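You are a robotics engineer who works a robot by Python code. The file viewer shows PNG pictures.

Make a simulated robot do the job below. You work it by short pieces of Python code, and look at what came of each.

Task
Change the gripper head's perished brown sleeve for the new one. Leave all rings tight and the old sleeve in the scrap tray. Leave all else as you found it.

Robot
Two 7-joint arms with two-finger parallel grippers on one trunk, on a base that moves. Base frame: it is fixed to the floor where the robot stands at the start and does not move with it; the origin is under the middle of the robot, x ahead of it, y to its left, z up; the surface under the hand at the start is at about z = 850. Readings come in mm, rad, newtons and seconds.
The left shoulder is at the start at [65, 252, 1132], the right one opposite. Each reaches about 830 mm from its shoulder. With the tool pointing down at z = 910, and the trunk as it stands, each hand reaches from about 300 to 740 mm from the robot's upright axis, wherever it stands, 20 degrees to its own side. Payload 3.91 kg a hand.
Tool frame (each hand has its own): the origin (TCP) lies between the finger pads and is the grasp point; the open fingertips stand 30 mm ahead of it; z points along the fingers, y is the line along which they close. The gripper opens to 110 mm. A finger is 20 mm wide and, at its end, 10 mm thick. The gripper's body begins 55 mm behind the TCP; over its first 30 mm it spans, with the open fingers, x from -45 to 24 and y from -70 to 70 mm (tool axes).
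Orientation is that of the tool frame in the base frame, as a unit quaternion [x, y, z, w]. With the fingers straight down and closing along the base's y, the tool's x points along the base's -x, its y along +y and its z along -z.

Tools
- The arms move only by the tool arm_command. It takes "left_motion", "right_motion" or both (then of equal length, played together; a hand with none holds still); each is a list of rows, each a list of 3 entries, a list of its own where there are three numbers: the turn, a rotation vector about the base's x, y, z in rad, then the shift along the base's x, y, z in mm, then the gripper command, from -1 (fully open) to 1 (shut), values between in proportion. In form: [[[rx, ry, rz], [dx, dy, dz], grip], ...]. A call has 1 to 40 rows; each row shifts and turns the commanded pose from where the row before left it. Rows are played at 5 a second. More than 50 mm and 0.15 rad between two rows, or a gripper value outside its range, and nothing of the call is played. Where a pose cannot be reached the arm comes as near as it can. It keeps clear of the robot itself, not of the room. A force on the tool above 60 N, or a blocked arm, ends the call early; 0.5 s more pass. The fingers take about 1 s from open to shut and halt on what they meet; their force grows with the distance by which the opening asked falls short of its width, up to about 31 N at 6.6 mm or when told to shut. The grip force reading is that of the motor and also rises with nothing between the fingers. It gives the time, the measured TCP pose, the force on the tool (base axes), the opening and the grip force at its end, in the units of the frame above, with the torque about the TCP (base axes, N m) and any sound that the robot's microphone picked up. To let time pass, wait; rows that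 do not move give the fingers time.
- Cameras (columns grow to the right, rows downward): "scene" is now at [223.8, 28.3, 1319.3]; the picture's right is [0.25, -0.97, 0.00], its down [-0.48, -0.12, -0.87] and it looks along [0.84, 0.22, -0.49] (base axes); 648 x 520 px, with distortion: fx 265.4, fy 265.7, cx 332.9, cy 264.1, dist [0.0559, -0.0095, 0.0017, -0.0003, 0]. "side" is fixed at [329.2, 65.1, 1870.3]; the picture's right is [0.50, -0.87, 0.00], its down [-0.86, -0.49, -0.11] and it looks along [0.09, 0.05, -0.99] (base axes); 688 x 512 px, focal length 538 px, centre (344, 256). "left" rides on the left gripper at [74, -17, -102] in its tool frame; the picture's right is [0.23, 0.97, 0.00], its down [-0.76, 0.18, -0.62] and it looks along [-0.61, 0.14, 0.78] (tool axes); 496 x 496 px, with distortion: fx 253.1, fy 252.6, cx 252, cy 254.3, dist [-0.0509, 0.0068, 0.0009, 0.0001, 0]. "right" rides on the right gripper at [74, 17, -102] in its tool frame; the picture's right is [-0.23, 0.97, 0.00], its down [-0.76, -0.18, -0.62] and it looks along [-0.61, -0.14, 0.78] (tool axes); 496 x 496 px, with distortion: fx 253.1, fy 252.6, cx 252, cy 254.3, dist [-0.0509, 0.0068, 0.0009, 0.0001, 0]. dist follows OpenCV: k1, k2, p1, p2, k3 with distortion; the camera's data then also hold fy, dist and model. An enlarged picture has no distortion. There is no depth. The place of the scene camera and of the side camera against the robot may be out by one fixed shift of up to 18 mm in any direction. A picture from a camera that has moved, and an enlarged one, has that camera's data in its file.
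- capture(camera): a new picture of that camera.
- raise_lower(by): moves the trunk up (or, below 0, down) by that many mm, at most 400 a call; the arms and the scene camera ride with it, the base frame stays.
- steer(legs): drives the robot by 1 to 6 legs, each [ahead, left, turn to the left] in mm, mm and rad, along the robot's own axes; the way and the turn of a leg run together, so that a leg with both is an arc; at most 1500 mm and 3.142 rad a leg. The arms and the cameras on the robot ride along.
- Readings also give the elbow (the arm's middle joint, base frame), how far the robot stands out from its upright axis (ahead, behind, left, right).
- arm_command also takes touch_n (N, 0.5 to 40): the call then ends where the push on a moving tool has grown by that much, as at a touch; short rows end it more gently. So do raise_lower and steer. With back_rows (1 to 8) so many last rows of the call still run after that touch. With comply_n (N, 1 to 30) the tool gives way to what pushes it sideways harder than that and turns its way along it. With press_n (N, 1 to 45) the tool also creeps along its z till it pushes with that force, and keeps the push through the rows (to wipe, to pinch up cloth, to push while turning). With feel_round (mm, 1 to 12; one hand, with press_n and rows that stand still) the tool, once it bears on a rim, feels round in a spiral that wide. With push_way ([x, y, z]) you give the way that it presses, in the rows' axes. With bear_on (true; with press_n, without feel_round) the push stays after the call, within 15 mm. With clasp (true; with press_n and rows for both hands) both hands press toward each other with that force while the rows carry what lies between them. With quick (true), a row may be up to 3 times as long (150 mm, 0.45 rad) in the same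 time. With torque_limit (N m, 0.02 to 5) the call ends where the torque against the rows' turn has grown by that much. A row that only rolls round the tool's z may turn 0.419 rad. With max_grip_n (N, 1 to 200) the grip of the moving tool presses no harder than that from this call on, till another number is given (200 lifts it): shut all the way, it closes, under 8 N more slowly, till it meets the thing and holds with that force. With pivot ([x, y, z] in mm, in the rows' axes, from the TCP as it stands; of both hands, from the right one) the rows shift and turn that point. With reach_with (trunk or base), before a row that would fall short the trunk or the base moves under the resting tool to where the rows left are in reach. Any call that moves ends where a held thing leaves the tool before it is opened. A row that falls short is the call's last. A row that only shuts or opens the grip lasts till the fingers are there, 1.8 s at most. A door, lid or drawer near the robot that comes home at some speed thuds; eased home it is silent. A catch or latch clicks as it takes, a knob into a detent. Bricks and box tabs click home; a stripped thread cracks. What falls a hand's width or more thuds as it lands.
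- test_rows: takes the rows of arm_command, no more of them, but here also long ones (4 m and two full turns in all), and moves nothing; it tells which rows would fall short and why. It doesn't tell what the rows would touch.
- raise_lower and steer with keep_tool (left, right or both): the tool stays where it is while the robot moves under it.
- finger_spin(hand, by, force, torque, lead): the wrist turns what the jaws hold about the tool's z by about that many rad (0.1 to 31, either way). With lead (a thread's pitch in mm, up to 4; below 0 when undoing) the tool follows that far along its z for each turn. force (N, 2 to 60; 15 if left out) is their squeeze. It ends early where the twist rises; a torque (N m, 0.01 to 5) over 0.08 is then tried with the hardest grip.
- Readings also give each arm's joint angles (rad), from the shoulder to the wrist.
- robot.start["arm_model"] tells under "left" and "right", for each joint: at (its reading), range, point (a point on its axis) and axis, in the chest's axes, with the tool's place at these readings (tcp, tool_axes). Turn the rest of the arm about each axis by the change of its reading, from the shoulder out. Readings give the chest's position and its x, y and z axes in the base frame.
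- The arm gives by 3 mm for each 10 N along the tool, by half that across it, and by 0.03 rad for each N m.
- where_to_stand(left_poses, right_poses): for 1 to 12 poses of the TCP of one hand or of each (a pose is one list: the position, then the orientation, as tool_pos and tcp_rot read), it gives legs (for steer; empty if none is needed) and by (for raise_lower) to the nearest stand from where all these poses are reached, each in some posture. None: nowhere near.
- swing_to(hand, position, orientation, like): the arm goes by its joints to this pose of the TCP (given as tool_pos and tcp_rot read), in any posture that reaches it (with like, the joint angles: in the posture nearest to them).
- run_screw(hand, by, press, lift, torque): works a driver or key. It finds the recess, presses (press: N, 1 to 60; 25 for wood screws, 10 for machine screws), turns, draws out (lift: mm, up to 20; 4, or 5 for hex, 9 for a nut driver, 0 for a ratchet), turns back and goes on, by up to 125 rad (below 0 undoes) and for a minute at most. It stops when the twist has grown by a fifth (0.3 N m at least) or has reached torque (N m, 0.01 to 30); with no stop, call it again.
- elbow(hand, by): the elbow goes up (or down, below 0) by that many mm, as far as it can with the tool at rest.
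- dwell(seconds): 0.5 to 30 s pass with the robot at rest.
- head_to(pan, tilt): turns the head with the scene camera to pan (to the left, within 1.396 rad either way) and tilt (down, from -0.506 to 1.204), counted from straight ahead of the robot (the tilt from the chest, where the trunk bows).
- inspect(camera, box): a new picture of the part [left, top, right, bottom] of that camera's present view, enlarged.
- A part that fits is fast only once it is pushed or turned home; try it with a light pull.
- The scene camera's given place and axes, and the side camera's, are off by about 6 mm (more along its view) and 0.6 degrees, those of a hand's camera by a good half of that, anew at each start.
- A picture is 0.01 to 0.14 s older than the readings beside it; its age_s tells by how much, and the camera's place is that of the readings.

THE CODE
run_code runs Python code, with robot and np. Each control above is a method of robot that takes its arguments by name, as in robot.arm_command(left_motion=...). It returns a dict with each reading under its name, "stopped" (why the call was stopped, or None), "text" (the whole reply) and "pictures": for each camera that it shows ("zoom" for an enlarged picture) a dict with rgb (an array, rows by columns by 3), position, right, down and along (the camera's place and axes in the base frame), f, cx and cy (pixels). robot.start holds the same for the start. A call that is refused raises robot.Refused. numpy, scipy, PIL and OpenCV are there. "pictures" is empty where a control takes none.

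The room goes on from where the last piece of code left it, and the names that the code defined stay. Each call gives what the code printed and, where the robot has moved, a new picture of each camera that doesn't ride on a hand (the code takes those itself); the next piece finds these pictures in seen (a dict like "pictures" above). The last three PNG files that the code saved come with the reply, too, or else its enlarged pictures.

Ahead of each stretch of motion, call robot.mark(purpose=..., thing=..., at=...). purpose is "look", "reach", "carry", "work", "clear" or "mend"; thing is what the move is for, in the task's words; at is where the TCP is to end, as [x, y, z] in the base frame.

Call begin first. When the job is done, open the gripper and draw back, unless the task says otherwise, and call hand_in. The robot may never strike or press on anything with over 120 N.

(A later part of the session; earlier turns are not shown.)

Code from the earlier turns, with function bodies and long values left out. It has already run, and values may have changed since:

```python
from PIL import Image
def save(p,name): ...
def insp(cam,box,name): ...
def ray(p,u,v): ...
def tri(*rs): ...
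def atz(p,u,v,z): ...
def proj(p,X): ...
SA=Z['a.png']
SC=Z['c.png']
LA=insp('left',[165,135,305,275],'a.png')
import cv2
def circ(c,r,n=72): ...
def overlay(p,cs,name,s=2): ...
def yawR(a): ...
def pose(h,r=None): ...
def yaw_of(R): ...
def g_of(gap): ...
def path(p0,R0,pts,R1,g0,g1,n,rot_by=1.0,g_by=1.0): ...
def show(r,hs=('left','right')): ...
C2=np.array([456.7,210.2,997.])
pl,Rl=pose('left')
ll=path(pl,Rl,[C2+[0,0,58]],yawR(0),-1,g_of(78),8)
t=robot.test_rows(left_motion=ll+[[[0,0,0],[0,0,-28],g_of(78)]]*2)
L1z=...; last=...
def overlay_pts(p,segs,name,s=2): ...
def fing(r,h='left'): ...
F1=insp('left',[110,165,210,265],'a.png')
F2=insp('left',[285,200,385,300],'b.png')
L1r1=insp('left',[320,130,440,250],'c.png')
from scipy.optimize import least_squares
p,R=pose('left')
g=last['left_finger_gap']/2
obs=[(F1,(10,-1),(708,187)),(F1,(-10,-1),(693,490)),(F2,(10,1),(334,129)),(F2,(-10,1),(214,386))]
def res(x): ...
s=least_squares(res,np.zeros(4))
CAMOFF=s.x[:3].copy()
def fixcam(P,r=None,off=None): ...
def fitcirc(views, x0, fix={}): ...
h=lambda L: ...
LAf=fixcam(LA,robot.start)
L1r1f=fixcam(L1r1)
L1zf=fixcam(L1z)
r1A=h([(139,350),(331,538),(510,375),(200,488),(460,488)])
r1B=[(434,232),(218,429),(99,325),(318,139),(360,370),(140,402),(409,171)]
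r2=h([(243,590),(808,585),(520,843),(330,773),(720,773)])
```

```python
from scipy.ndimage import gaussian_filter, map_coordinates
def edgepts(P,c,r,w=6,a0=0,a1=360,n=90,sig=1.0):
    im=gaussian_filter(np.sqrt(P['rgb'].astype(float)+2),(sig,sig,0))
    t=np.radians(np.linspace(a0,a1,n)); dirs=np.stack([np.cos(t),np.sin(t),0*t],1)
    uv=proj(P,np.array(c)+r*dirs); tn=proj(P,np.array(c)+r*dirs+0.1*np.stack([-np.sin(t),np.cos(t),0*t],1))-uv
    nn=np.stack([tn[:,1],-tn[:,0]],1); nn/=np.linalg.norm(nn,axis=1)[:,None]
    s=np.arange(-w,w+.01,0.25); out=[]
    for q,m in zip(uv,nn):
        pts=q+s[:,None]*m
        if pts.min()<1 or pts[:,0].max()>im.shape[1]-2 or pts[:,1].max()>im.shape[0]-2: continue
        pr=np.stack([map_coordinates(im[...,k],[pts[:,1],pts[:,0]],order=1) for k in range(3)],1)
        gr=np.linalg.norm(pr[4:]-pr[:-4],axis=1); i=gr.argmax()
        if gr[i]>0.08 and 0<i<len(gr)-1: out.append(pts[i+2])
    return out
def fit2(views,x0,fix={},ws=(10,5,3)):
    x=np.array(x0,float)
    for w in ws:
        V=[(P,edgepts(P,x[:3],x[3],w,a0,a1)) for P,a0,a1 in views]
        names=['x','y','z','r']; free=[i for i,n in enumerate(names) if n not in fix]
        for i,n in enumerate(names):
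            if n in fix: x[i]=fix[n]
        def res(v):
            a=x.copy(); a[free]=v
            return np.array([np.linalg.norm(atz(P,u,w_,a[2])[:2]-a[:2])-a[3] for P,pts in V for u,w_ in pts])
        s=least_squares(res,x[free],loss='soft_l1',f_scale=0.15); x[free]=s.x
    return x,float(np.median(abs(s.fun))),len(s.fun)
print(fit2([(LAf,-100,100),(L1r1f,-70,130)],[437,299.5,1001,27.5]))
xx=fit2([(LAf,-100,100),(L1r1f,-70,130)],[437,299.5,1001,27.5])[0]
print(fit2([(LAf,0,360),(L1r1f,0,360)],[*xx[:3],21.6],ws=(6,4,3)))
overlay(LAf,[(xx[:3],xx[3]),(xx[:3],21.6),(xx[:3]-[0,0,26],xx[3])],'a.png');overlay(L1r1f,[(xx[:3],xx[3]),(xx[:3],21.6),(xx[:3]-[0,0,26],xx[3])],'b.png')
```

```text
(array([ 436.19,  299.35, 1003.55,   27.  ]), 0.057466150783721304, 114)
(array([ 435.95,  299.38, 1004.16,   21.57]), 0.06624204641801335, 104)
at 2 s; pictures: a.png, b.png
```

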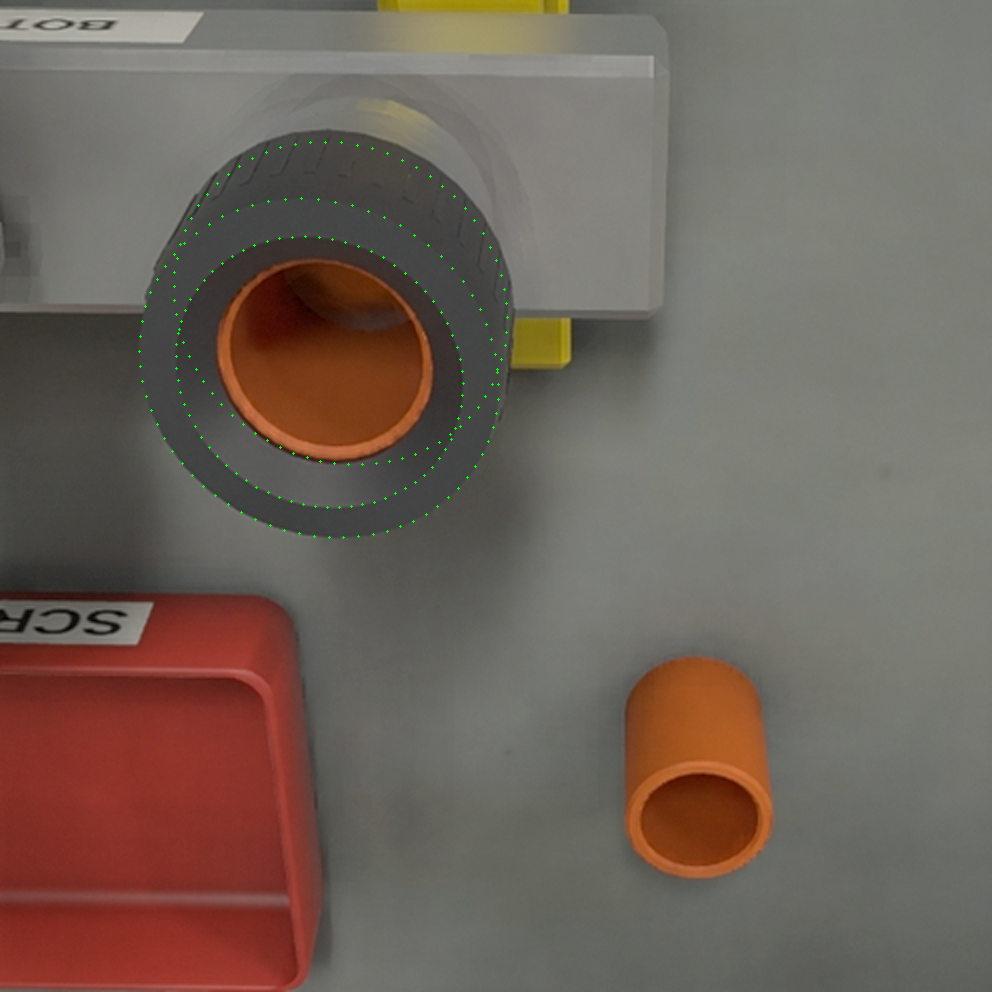

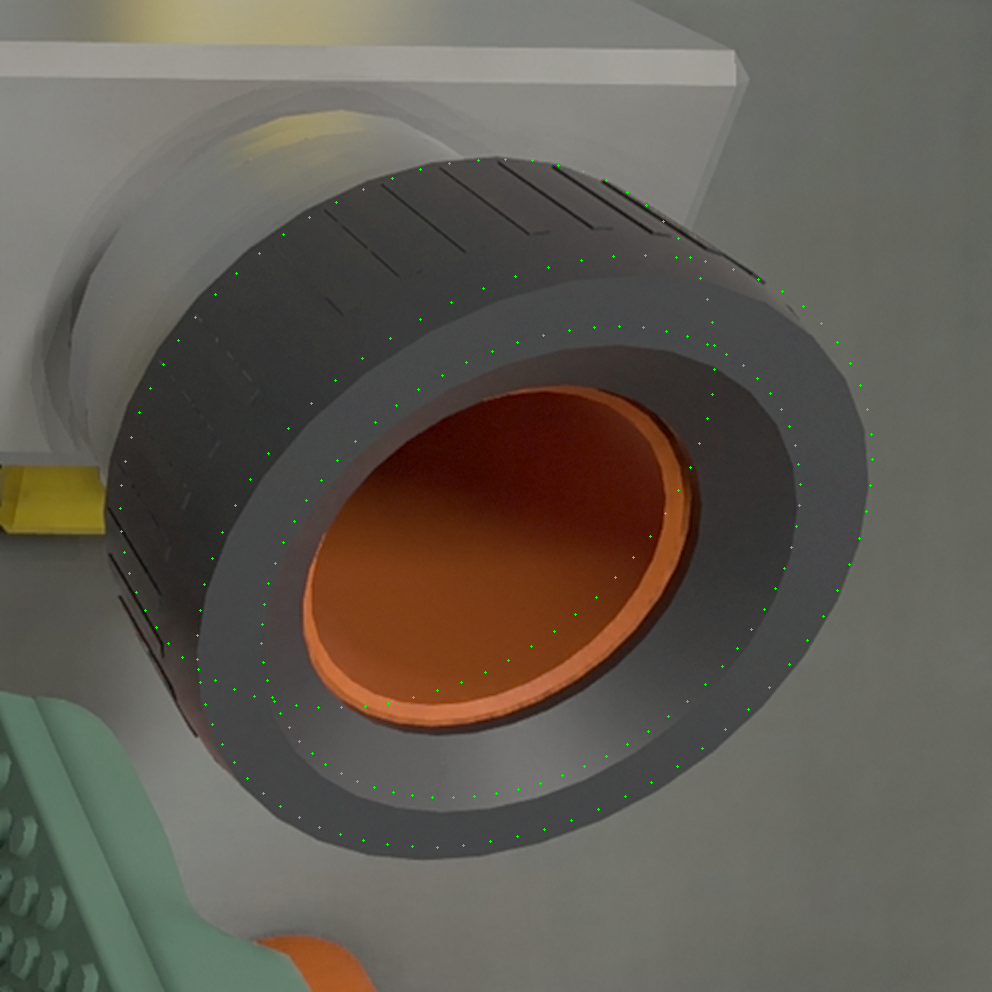

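```python
r_hover=last
def go(pts,R1=None,g0=None,g1=None,n=None,extra=[],rot_by=1.0,g_by=1.0,**kw):
    global last,GR
    p0,R0=pose('left')
    if R1 is None: R1=R0
    if g0 is None: g0=GR
    if g1 is None: g1=g0
    rows=path(p0,R0,pts,R1,g0,g1,n,rot_by,g_by)+extra
    last=robot.arm_command(left_motion=rows,**kw); GR=rows[-1][2]
    show(last,['left']); return last
GR=g_of(78)
go([[458.5,214,1005]],yawR(0),n=4)
L2=robot.capture(camera='left')['pictures']['left']; save(L2,'a.png')
uv=proj(fixcam(L2),[458.5,214,1000]); print(uv)
L2z=fixcam(insp('left',[int(uv[0]-90),int(uv[1]-100),int(uv[0]+90),int(uv[1]+80)],'b.png'))
overlay(L2z,[([458.5,214,1000],27.5),([458.5,214,1000],22)],'b.png')
```

```text
t 3.3 stopped None
left [458.8, 213.4, 1005.2] rv [0.0, 0.002, 0.002] F [0.2, -0.4, 0.2] M [-0.02, 0.03, 0.02] gap 77.9 gf 0.1 q [-0.428, 2.421, 0.934, 1.983, -1.171, 1.251, -2.103]
[250.35 236.12]
at 3 s; pictures: scene, side, a.png, b.png
```

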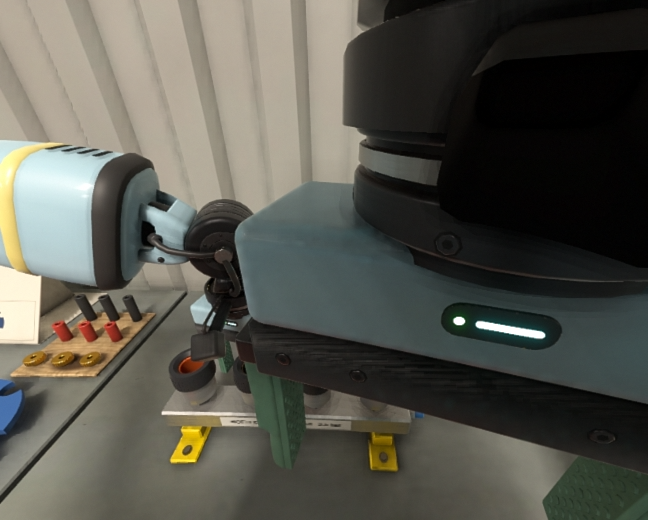

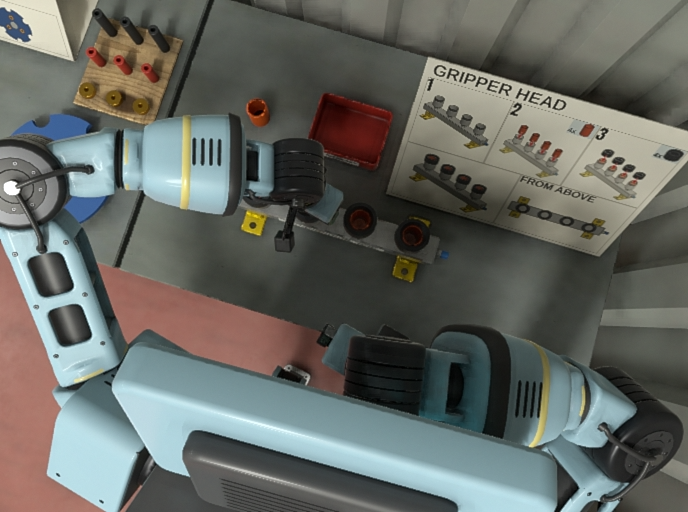

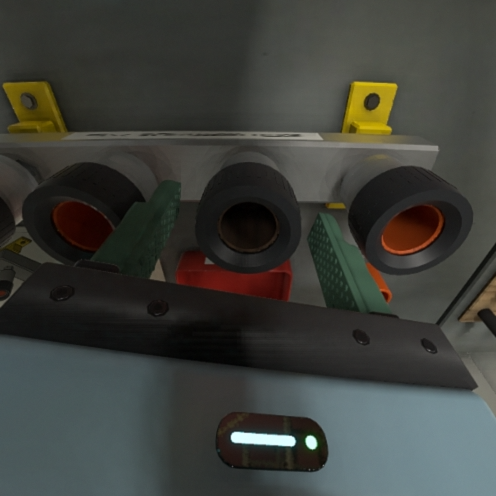

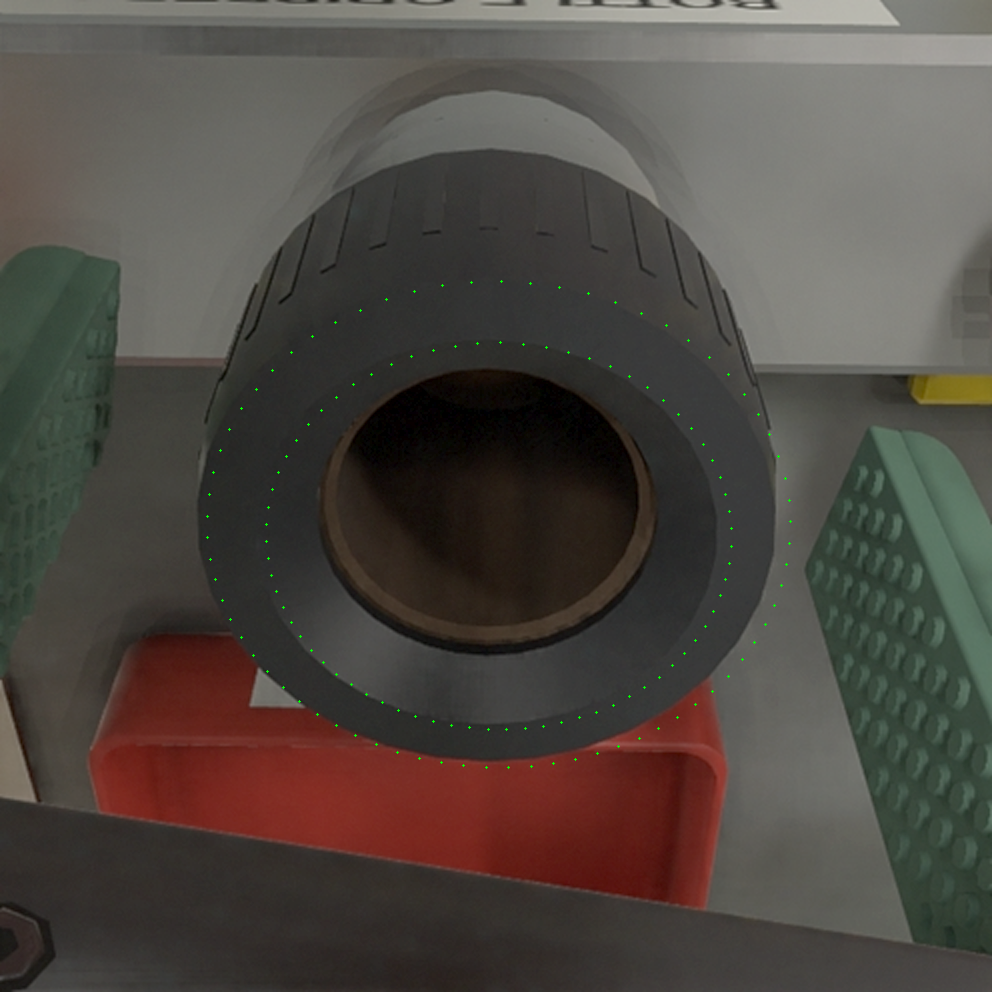

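```python
r_low=last
for z in (996,998,1000,1002,1004):
    a=fit2([(L1zf,-80,100)],[459.9-(z-997)*.48,214.4,z,28-(z-997)*.175],{'z':z})[0]
    b=fit2([(L2z,-80,100)],[458.3-(z-1000)*.7,213,z,27.2-(z-1000)*.25],{'z':z})[0]
    print(z,a,b)
L2r1=fixcam(insp('left',[335,150,485,300],'a.png'))
L2r3=fixcam(insp('left',[0,140,160,300],'b.png'))
RB=insp('right',[255,195,385,325],'c.png')
```

```text
996 [460.46 214.47 996.    28.28] [460.74 213.24 996.    28.2 ]
998 [459.51 214.23 998.    27.93] [459.41 212.96 998.    27.69]
1000 [ 458.55  213.99 1000.     27.58] [ 458.08  212.69 1000.     27.19]
1002 [ 457.59  213.75 1002.     27.23] [ 456.74  212.41 1002.     26.68]
1004 [ 456.65  213.51 1004.     26.87] [ 455.41  212.14 1004.     26.18]
at 3 s; pictures: a.png, b.png, c.png
```

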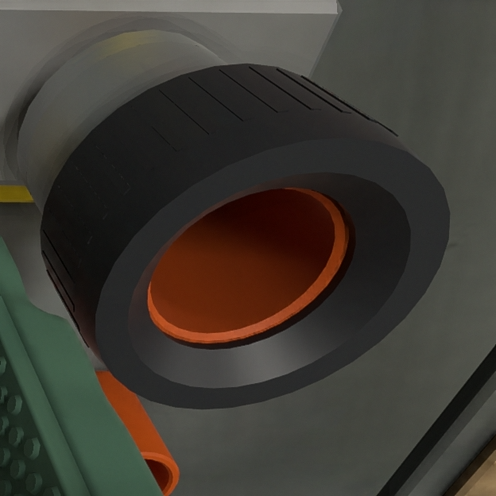

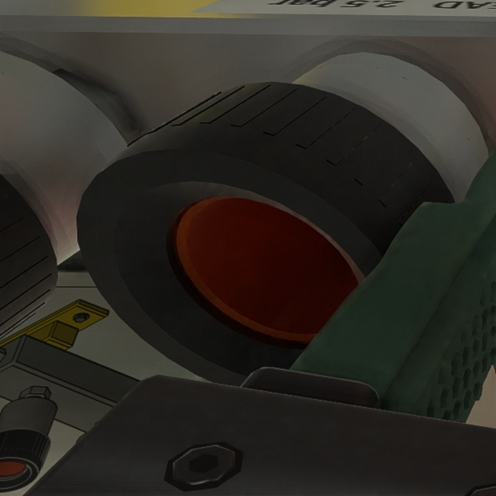

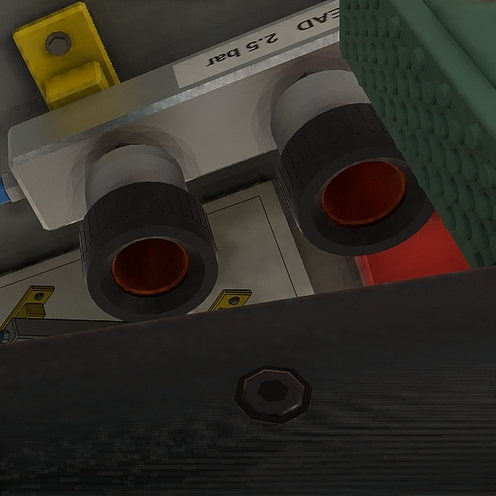

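```python
robot.mark(purpose='reach',thing='ring of the cup with the brown sleeve',at=[460,213.2,1002])
go([[460,213.2,1002]],yawR(0),g1=g_of(58),n=2,extra=[[[0,0,0],[0,0,0],1.0]]*2)
print(last['text'])
r_grip=last
L3z=fixcam(insp('left',[160,136,340,316],'b.png'))
overlay(L3z,[([460,213.3,997],28),([460,213.3,968],28)],'b.png')
```

```text
t 4.4 stopped None
left [459.1, 214.0, 1002.9] rv [0.004, -0.006, -0.004] F [0.4, 0.7, 0.4] M [-0.12, -0.1, -0.02] gap 54.7 gf 31.0 q [-0.431, 2.423, 0.929, 1.988, -1.185, 1.243, -2.101]
t: 4.4
left_tool_pos: [459.1, 214.0, 1002.9]
left_tcp_rot: [0.002, 1.0, 0.002, 0.003]
left_wrist_force: [0.4, 0.7, 0.4]
left_mean force: [-0.32, -0.08, -0.04]
left_moment: [-0.12, -0.1, -0.02]
left_finger_gap: 54.7
left_finger_force: 31.0
left_joint angles: [-0.431, 2.423, 0.929, 1.988, -1.185, 1.243, -2.101]
left_elbow: [285.0, 453.3, 1279.9]
right_tool_pos: [298.8, 13.0, 1192.2]
right_tcp_rot: [-0.001, 1.0, 0.0, -0.001]
right_wrist_force: [-0.4, -0.3, 0.5]
right_mean force: [-0.22, 0.38, -0.03]
right_moment: [-0.01, 0.0, -0.02]
right_finger_gap: 110.0
right_finger_force: 0.1
right_joint angles: [2.361, 0.084, -1.049, 1.852, -1.08, 1.974, -1.187]
right_elbow: [377.9, -254.0, 1245.7]
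left joints allow a turn about the tool's z of: [0.873, -5.236]
trunk travel left (down, up): [-396.0, 119.0]
robot x, y, heading: [-0.4, -0.1, 0.003]
stands out: [509.0, 293.0, 530.0, 325.0]
chest position: [47.7, 0.5, 1138.1]
chest axes: [[0.8887, 0.0, -0.4585], [0.0, 1.0, 0.0], [0.4585, 0.0, 0.8887]]
head pan, tilt: [0.257, 0.515]
at 4 s; pictures: scene, side, b.png
```

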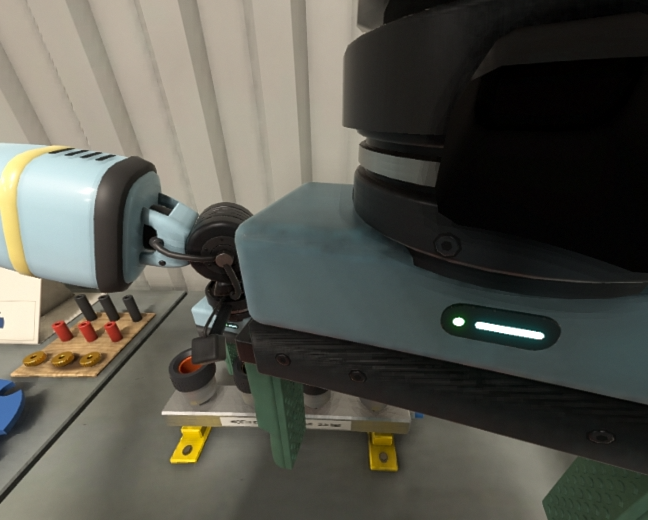

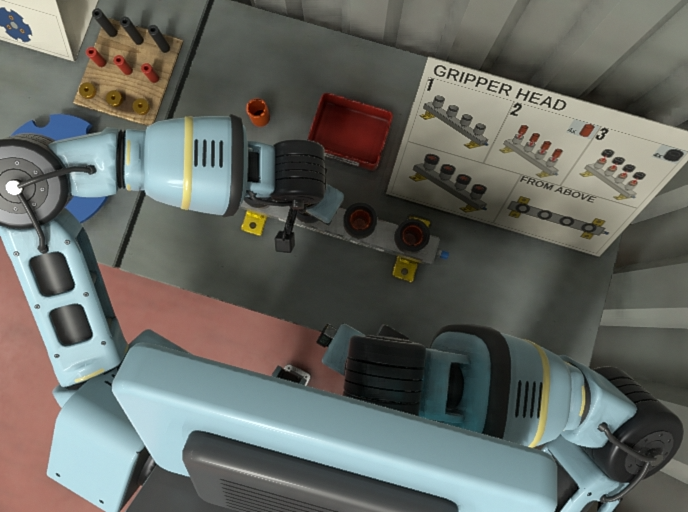

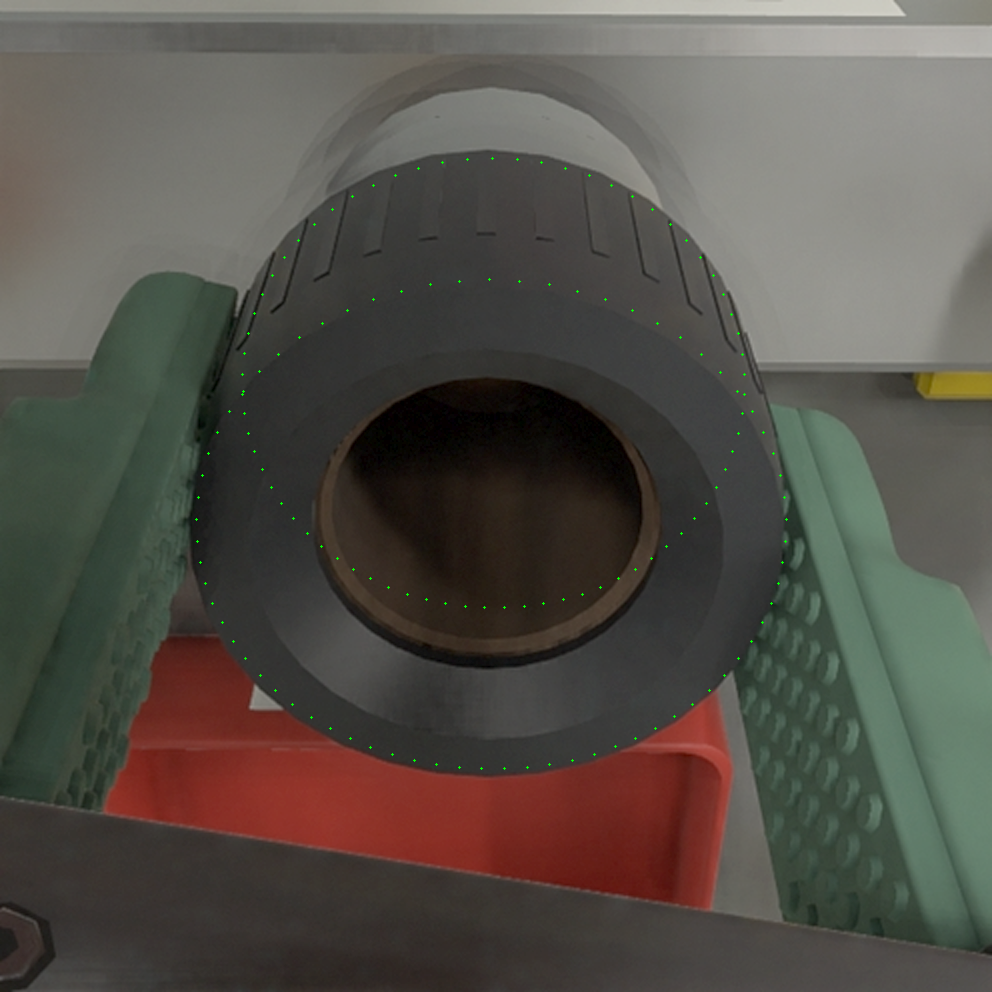

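```python
robot.mark(purpose='work',thing='ring of the cup with the brown sleeve',at=[460,213.5,1012])
last=robot.finger_spin(hand='left',by=-20,force=30,torque=1.5,lead=-3)
print(last['text'])
L4=robot.capture(camera='left')['pictures']['left']; save(L4,'a.png')
L4z=fixcam(insp('left',[160,136,340,316],'b.png'))
```

```text
t: 74.5
left_tool_pos: [458.4, 212.7, 1017.8]
left_tcp_rot: [0.838, 0.546, 0.001, -0.006]
left_wrist_force: [1.0, 0.5, 0.0]
left_moment: [0.0, -0.01, 0.02]
left_finger_gap: 54.2
left_finger_force: 30.7
left_joint angles: [-0.3, 2.51, 0.777, 1.965, -1.049, 1.162, 2.121]
left_elbow: [273.9, 432.5, 1319.3]
right_tool_pos: [298.9, 13.0, 1192.1]
right_tcp_rot: [-0.001, 1.0, 0.0, -0.001]
right_wrist_force: [0.2, -0.1, 0.1]
right_moment: [-0.04, 0.02, -0.01]
right_finger_gap: 110.0
right_finger_force: 0.1
right_joint angles: [2.354, 0.086, -1.052, 1.857, -1.084, 1.97, -1.189]
right_elbow: [377.8, -254.3, 1247.4]
trunk travel left (down, up): [-396.0, 118.0]
robot x, y, heading: [-0.4, -0.1, 0.003]
stands out: [521.0, 292.0, 509.0, 326.0]
chest position: [47.2, 0.0, 1142.2]
chest axes: [[0.8903, 0.0, -0.4554], [0.0, 1.0, 0.0], [0.4554, 0.0, 0.8903]]
head pan, tilt: [0.257, 0.515]
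fingers rolled: -20.001
strokes: 7
stopped: it has come off its thread and is still held
at 74 s; pictures: scene, side, a.png, b.png
```

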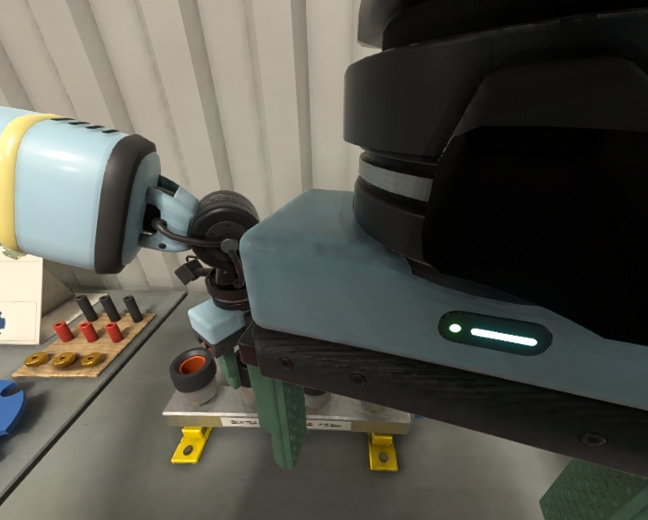

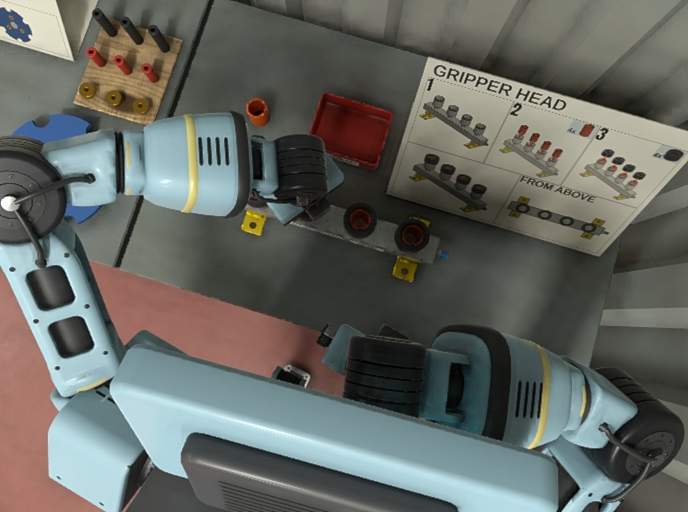

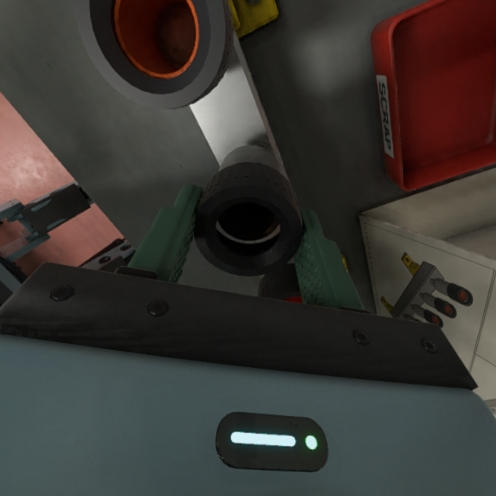

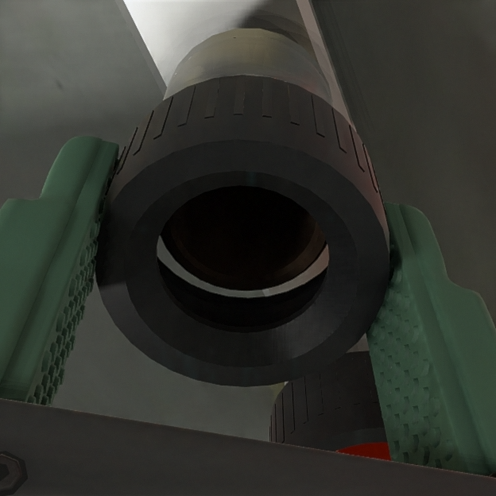

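```python
r_off=last; GR=1.0
YW=4.30
def ringinhand(r=None):
    r=r or last
    P=fixcam(insp('left',[160,136,340,316],'b.png'),r); p,R=pose('left',r)
    a=fit2([(P,*( (np.degrees(YW)-60,np.degrees(YW)+80)))],[p[0],p[1],p[2]-5.5,28],{'r':28.2})
    return a,R.inv().apply(a[0][:3]-p),P
print(ringinhand()[:2])
RP=np.array([475.,420.])
p0,R0=pose('left')
pts=[[p0[0],p0[1],1040],[460,235,1062],[468,340,1062],[474,410,1020],[475,420,970],[475,420,897]]
rows=path(p0,R0,pts,yawR(YW),1,1,16)
print(np.cumsum([r[1] for r in rows],0)+p0)
print(robot.test_rows(left_motion=rows)['text'])
```

```text
((array([ 459.21,  213.54, 1010.94,   28.2 ]), 0.060149101947306605, 85), array([1.04, 0.46, 6.87]))
[[ 458.4   212.7  1029.24]
 [ 458.44  213.32 1043.47]
 [ 459.5   228.05 1059.83]
 [ 460.98  248.35 1062.  ]
 [ 462.89  274.05 1062.  ]
 [ 465.15  303.8  1062.  ]
 [ 467.5   333.81 1062.  ]
 [ 469.95  363.49 1056.93]
 [ 472.46  392.89 1039.94]
 [ 474.03  410.34 1019.21]
 [ 474.76  417.69  993.07]
 [ 475.    420.    966.  ]
 [ 475.    420.    943.  ]
 [ 475.    420.    923.33]
 [ 475.    420.    907.74]
 [ 475.    420.    897.  ]]
every row is in reach
at 74 s; pictures: scene, side, b.png
```

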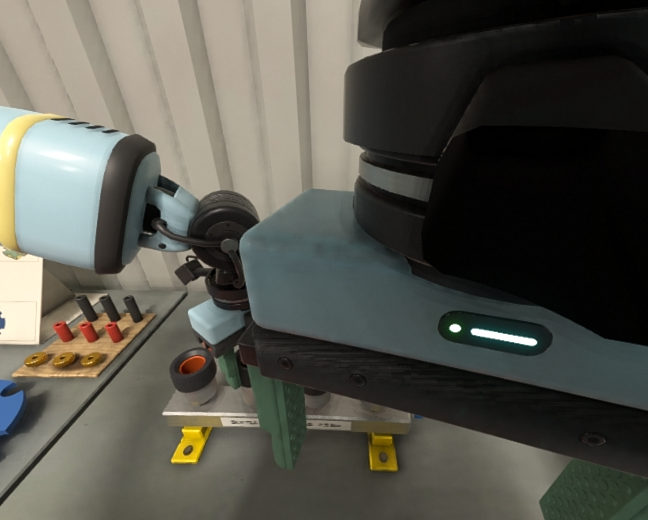

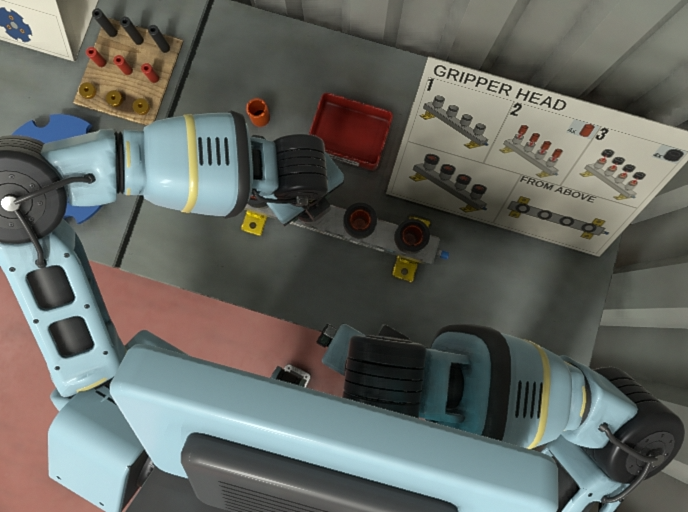

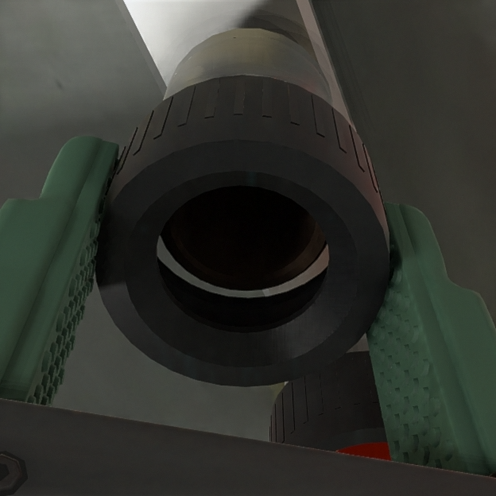

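```python
robot.mark(purpose='carry',thing='ring',at=[475,420,887])
pts=[[p0[0],p0[1],1045],[460,235,1066],[468,340,1066],[474,410,1020],[475,420,970],[475,420,899]]
go(pts,yawR(YW),n=16)
if not last['stopped']:
    last=robot.arm_command(left_motion=[[[0,0,0],[0,0,-3],1.0]]*7,touch_n=3); show(last,['left'])
r_set=last
L5=robot.capture(camera='left')['pictures']['left']; save(L5,'a.png')
print(ringinhand()[:2])
```

```text
t 76.2 stopped stopped in row 7 (left hand): the held thing left the tool; the commanded pose is now the measured one
left [465.2, 279.8, 1066.4] rv [0.002, 0.012, -1.979] F [0.3, -0.1, 0.5] M [0.01, 0.0, 0.0] gap 0.2 gf 24.3 q [-0.267, 2.297, 0.867, 1.906, -1.091, 1.405, 1.99]
((array([ 463.62,  267.15, 1050.34,   28.2 ]), 0.25980600404938414, 24), array([-12.35,   3.69,  15.94]))
at 76 s; pictures: scene, side, a.png, b.png
```

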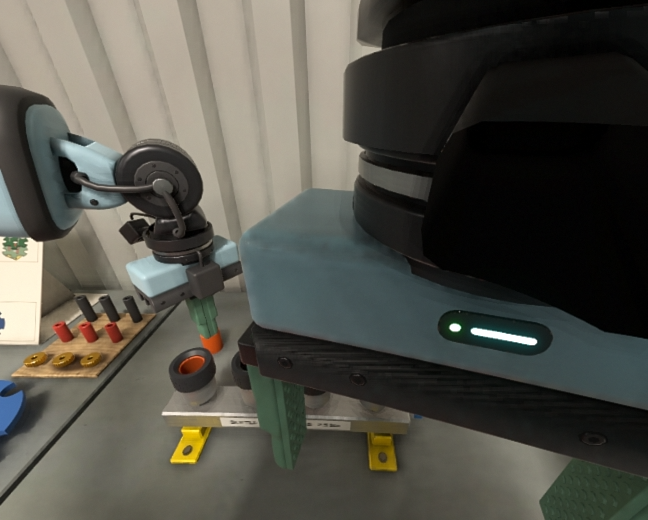

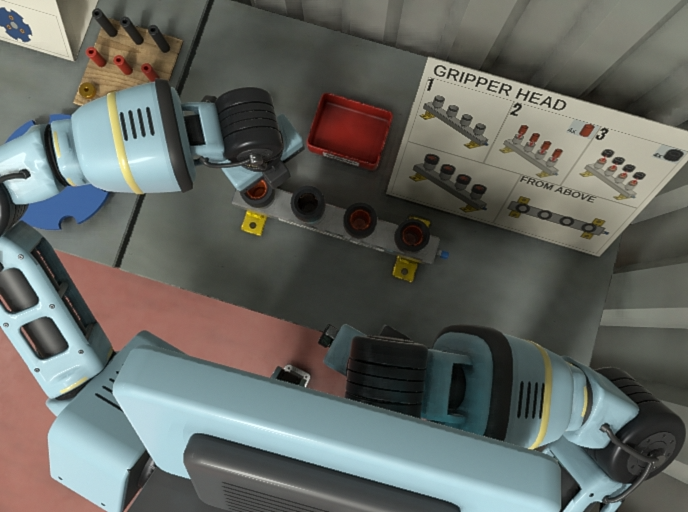

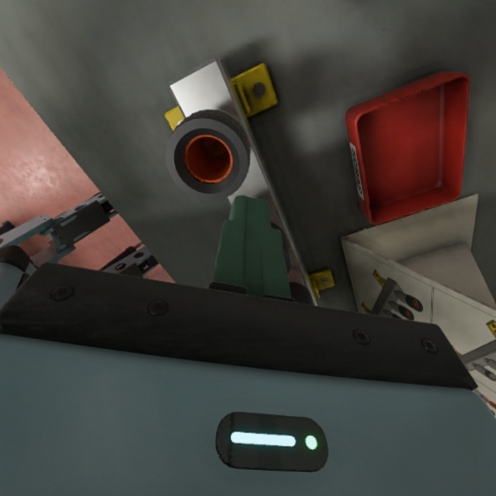

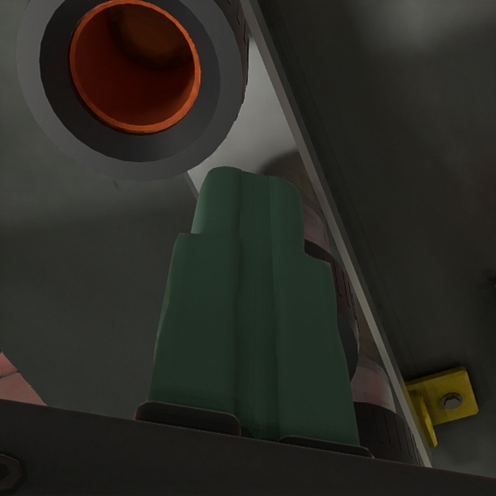

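```python
print(last['text'])
SC2=insp('side',[235,160,350,245],'a.png')
SA2=insp('scene',[150,315,300,435],'b.png')
RA2=insp('right',[355,160,496,301],'c.png')
```

```text
t: 76.2
left_tool_pos: [465.2, 279.8, 1066.4]
left_tcp_rot: [0.836, 0.549, 0.001, -0.005]
left_wrist_force: [0.3, -0.1, 0.5]
left_moment: [0.01, 0.0, 0.0]
left_finger_gap: 0.2
left_finger_force: 24.3
left_joint angles: [-0.267, 2.297, 0.867, 1.906, -1.091, 1.405, 1.99]
left_elbow: [241.8, 482.0, 1296.6]
right_tool_pos: [298.8, 11.7, 1192.1]
right_tcp_rot: [-0.001, 1.0, 0.0, -0.001]
right_wrist_force: [0.0, 0.3, 0.1]
right_moment: [0.02, -0.02, -0.02]
right_finger_gap: 110.0
right_finger_force: 0.0
right_joint angles: [2.354, 0.086, -1.052, 1.855, -1.084, 1.97, -1.189]
right_elbow: [377.8, -254.3, 1247.4]
left joints allow a turn about the tool's z of: [5.061, -1.222]
trunk travel left (down, up): [-397.0, 118.0]
robot x, y, heading: [-0.4, -0.3, 0.003]
stands out: [526.0, 292.0, 565.0, 327.0]
chest position: [47.7, -0.3, 1142.0]
chest axes: [[0.8901, 0.0003, -0.4557], [0.0001, 1.0, 0.0007], [0.4557, -0.0007, 0.8901]]
head pan, tilt: [0.257, 0.515]
stopped in row 7 (left hand): the held thing left the tool; the commanded pose is now the measured one
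at 76 s; pictures: a.png, b.png, c.png
```

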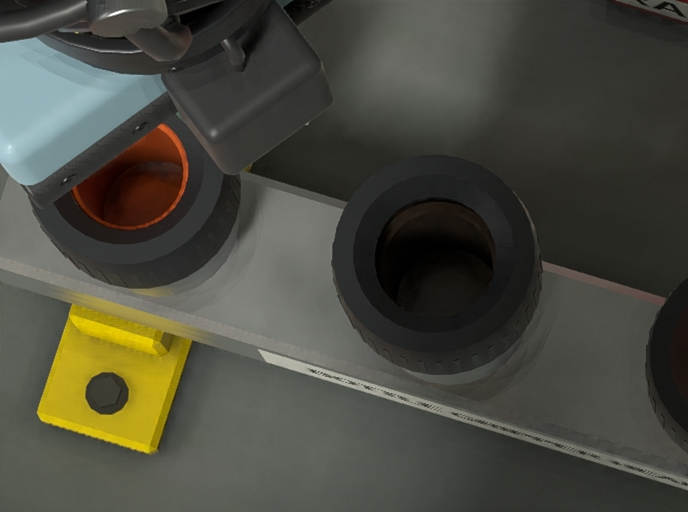

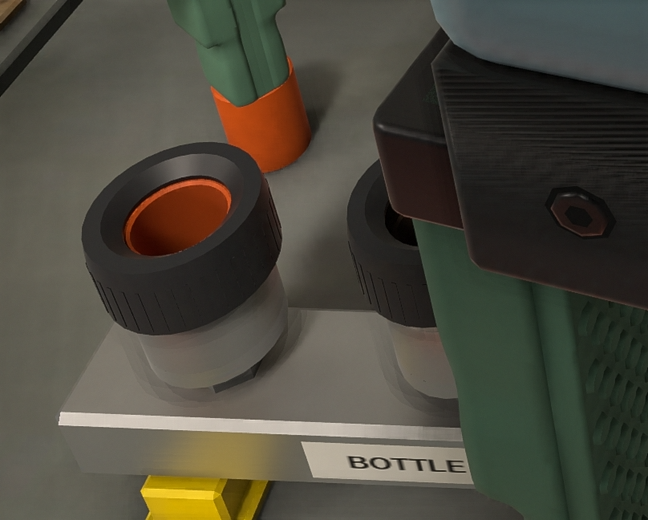

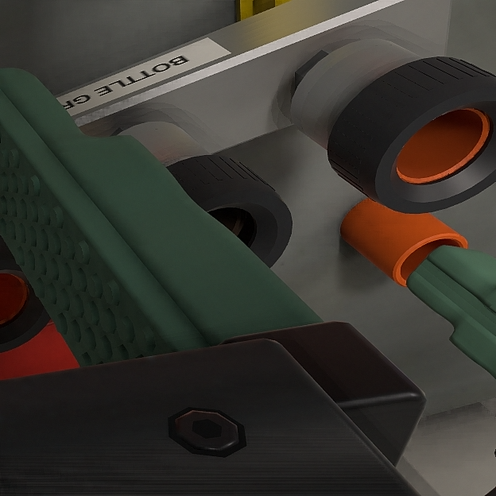

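```python
def gam(P,g=0.55): 
    Q=dict(P); Q['rgb']=(255*(P['rgb']/255.)**g).astype(np.uint8); return Q
c0=atz(SC,437,263,997)
a=fit2([(SC,-60,130)],[*c0,28],{'z':997},ws=(6,4,3)); print('before',a)
for z in (1003,1005,1007,1009,1011,1013):
    print(z,fit2([(SC2,-60,130)],[a[0][0],a[0][1],z,a[0][3]],{'z':z},ws=(8,4,3)))
print(SC['position'],SC2['position'],SA['position'],SA2['position'])
im=np.concatenate([gam(SA)['rgb'][130:420,200:480],gam(SA2)['rgb'][130:420,200:480]],1)
Image.fromarray(cv2.resize(im,None,fx=2,fy=2,interpolation=cv2.INTER_CUBIC)).save('a.png')
im=np.concatenate([gam(SC)['rgb'][130:420,300:580],gam(SC2)['rgb'][130:420,300:580]],1)
Image.fromarray(cv2.resize(im,None,fx=2,fy=2,interpolation=cv2.INTER_CUBIC)).save('b.png')
Image.fromarray(cv2.resize(gam(L4z)['rgb'],None,fx=2,fy=2,interpolation=cv2.INTER_CUBIC)).save('c.png')
```

```text
before (array([457.59, 207.54, 997.  ,  27.54]), 0.06434613872714579, 89)
1003 (array([ 458.02,  208.06, 1003.  ,   27.69]), 0.07964339852166447, 90)
1005 (array([ 457.72,  207.73, 1005.  ,   27.63]), 0.08193014537366139, 90)
1007 (array([ 457.42,  207.41, 1007.  ,   27.57]), 0.08015795217473176, 90)
1009 (array([ 457.13,  207.08, 1009.  ,   27.5 ]), 0.0944907991552899, 90)
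1011 (array([ 456.83,  206.74, 1011.  ,   27.44]), 0.08235343362086311, 90)
1013 (array([ 456.53,  206.41, 1013.  ,   27.38]), 0.07730640983987946, 90)
[ 329.2   65.1 1870.3] [ 329.2   65.1 1870.3] [ 223.8   28.3 1319.3] [ 223.6   27.1 1320.6]
at 76 s; pictures: a.png, b.png, c.png
```

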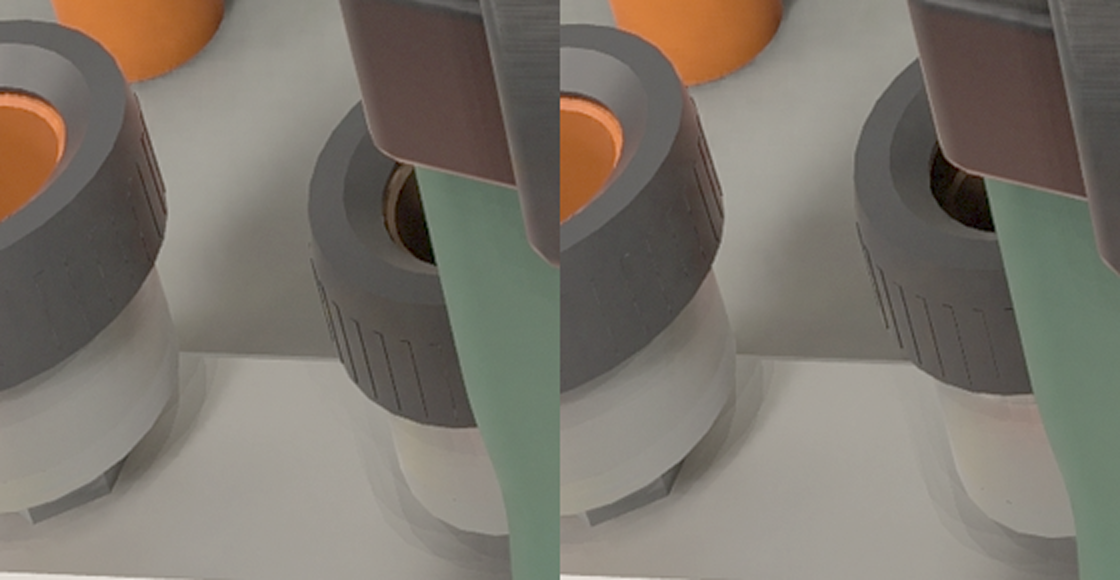

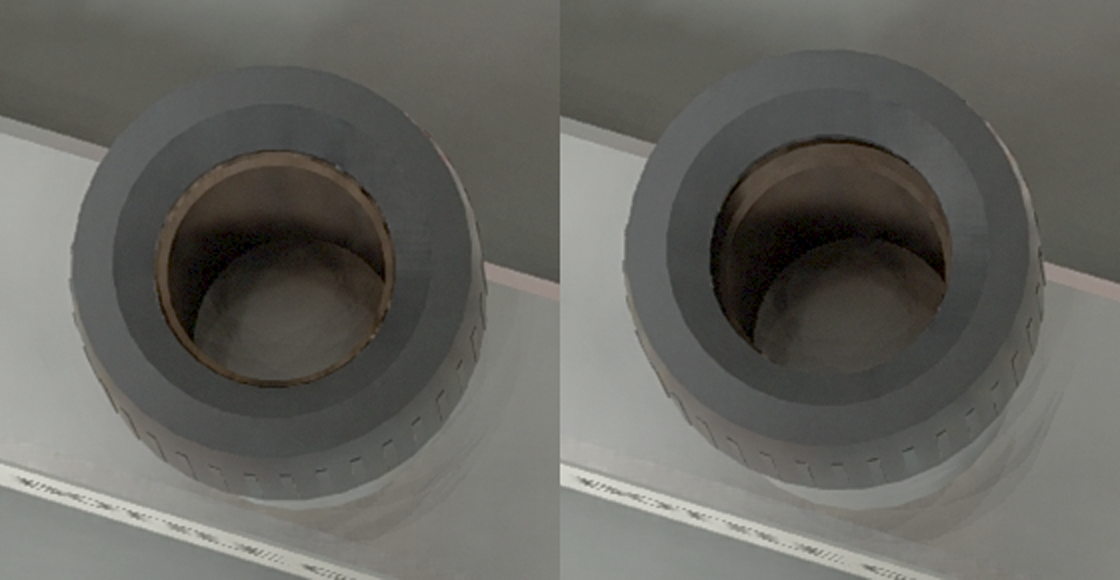

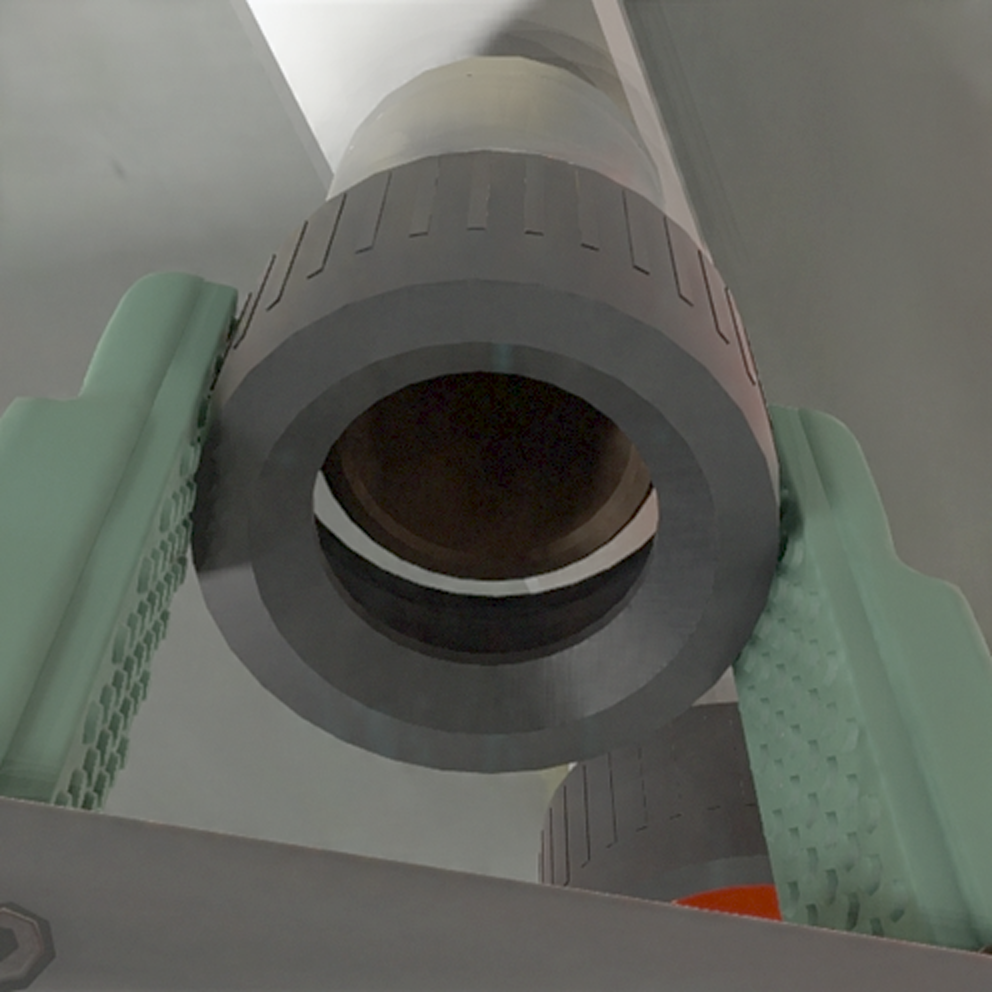

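```python
C=np.array([459.5,213.4])
robot.mark(purpose='mend',thing='ring',at=[*C,1011])
GR=1.0
go([[462,240,1066],[*C,1052],[*C,1011]],yawR(YW),g0=g_of(30),g1=g_of(74),n=10,g_by=0.3)
print(ringinhand()[:2])
```

```text
t 78.6 stopped None
left [459.7, 215.1, 1010.4] rv [-0.002, 0.002, -1.979] F [-0.6, 0.3, 1.1] M [-0.01, 0.01, 0.05] gap 73.8 gf 0.0 q [-0.389, 2.442, 0.883, 1.977, -1.134, 1.225, 2.176]
((array([ 459.09,  214.82, 1004.02,   28.2 ]), 0.050008844583794954, 86), array([-0.5 , -0.43,  6.38]))
at 79 s; pictures: scene, side, b.png
```

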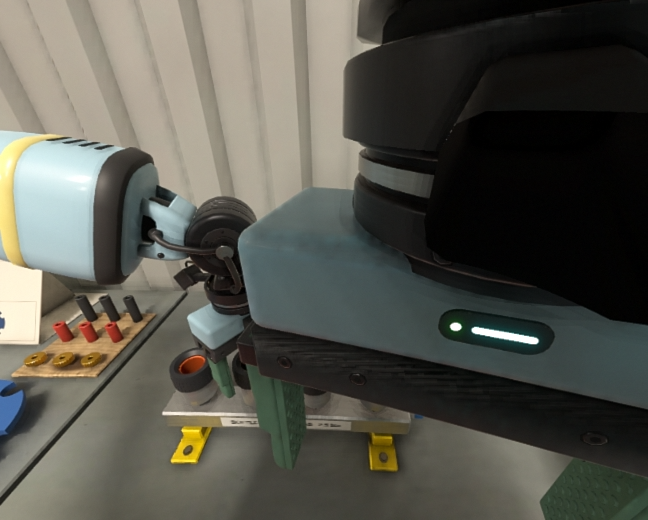

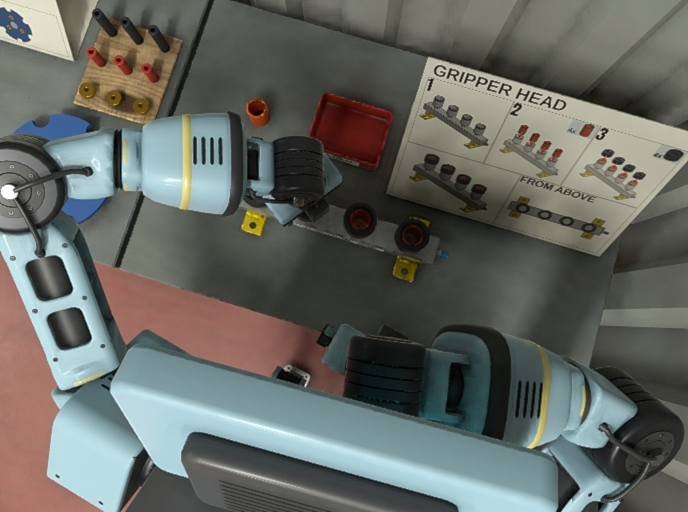

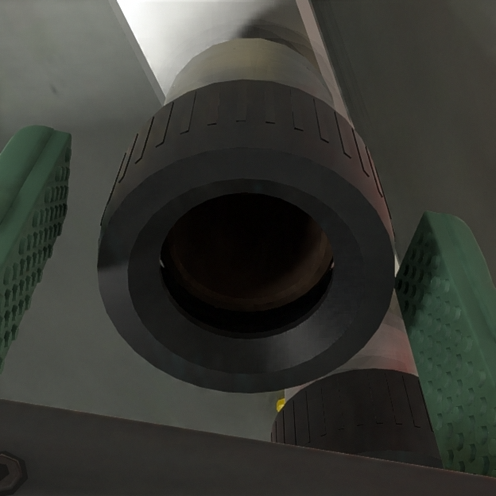

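```python
last=robot.arm_command(left_motion=[[[0,0,0],[-0.3,-0.3,0],g_of(55)],[[0,0,0],[0,0,0],1.0],[[0,0,0],[0,0,0],1.0]]); GR=1.0; show(last,['left'])
r_g2=last
last=robot.arm_command(left_motion=[[[0,0,0],[0,0,4],1.0]]*8,touch_n=8); show(last,['left'])
print(ringinhand()[:2])
```

```text
t 79.5 stopped None
left [459.5, 213.2, 1010.7] rv [0.0, 0.002, -1.988] F [0.4, 0.6, 0.4] M [0.0, 0.02, 0.01] gap 54.6 gf 30.4 q [-0.391, 2.443, 0.885, 1.976, -1.136, 1.223, 2.168]
t 80.5 stopped stopped in row 3 (left hand): the force on the tool changed by as much as was asked; the commanded pose now lies on the row's line, as far along as the tool got
left [459.9, 213.3, 1010.8] rv [0.0, 0.002, -1.988] F [-0.4, 1.2, 0.3] M [-0.03, -0.03, 0.02] gap 54.6 gf 30.4 q [-0.387, 2.445, 0.881, 1.976, -1.134, 1.222, 2.166]
((array([ 458.43,  213.5 , 1005.52,   28.2 ]), 0.05953762469523305, 88), array([-0.42, -1.41,  5.28]))
at 81 s; pictures: scene, side, b.png
```

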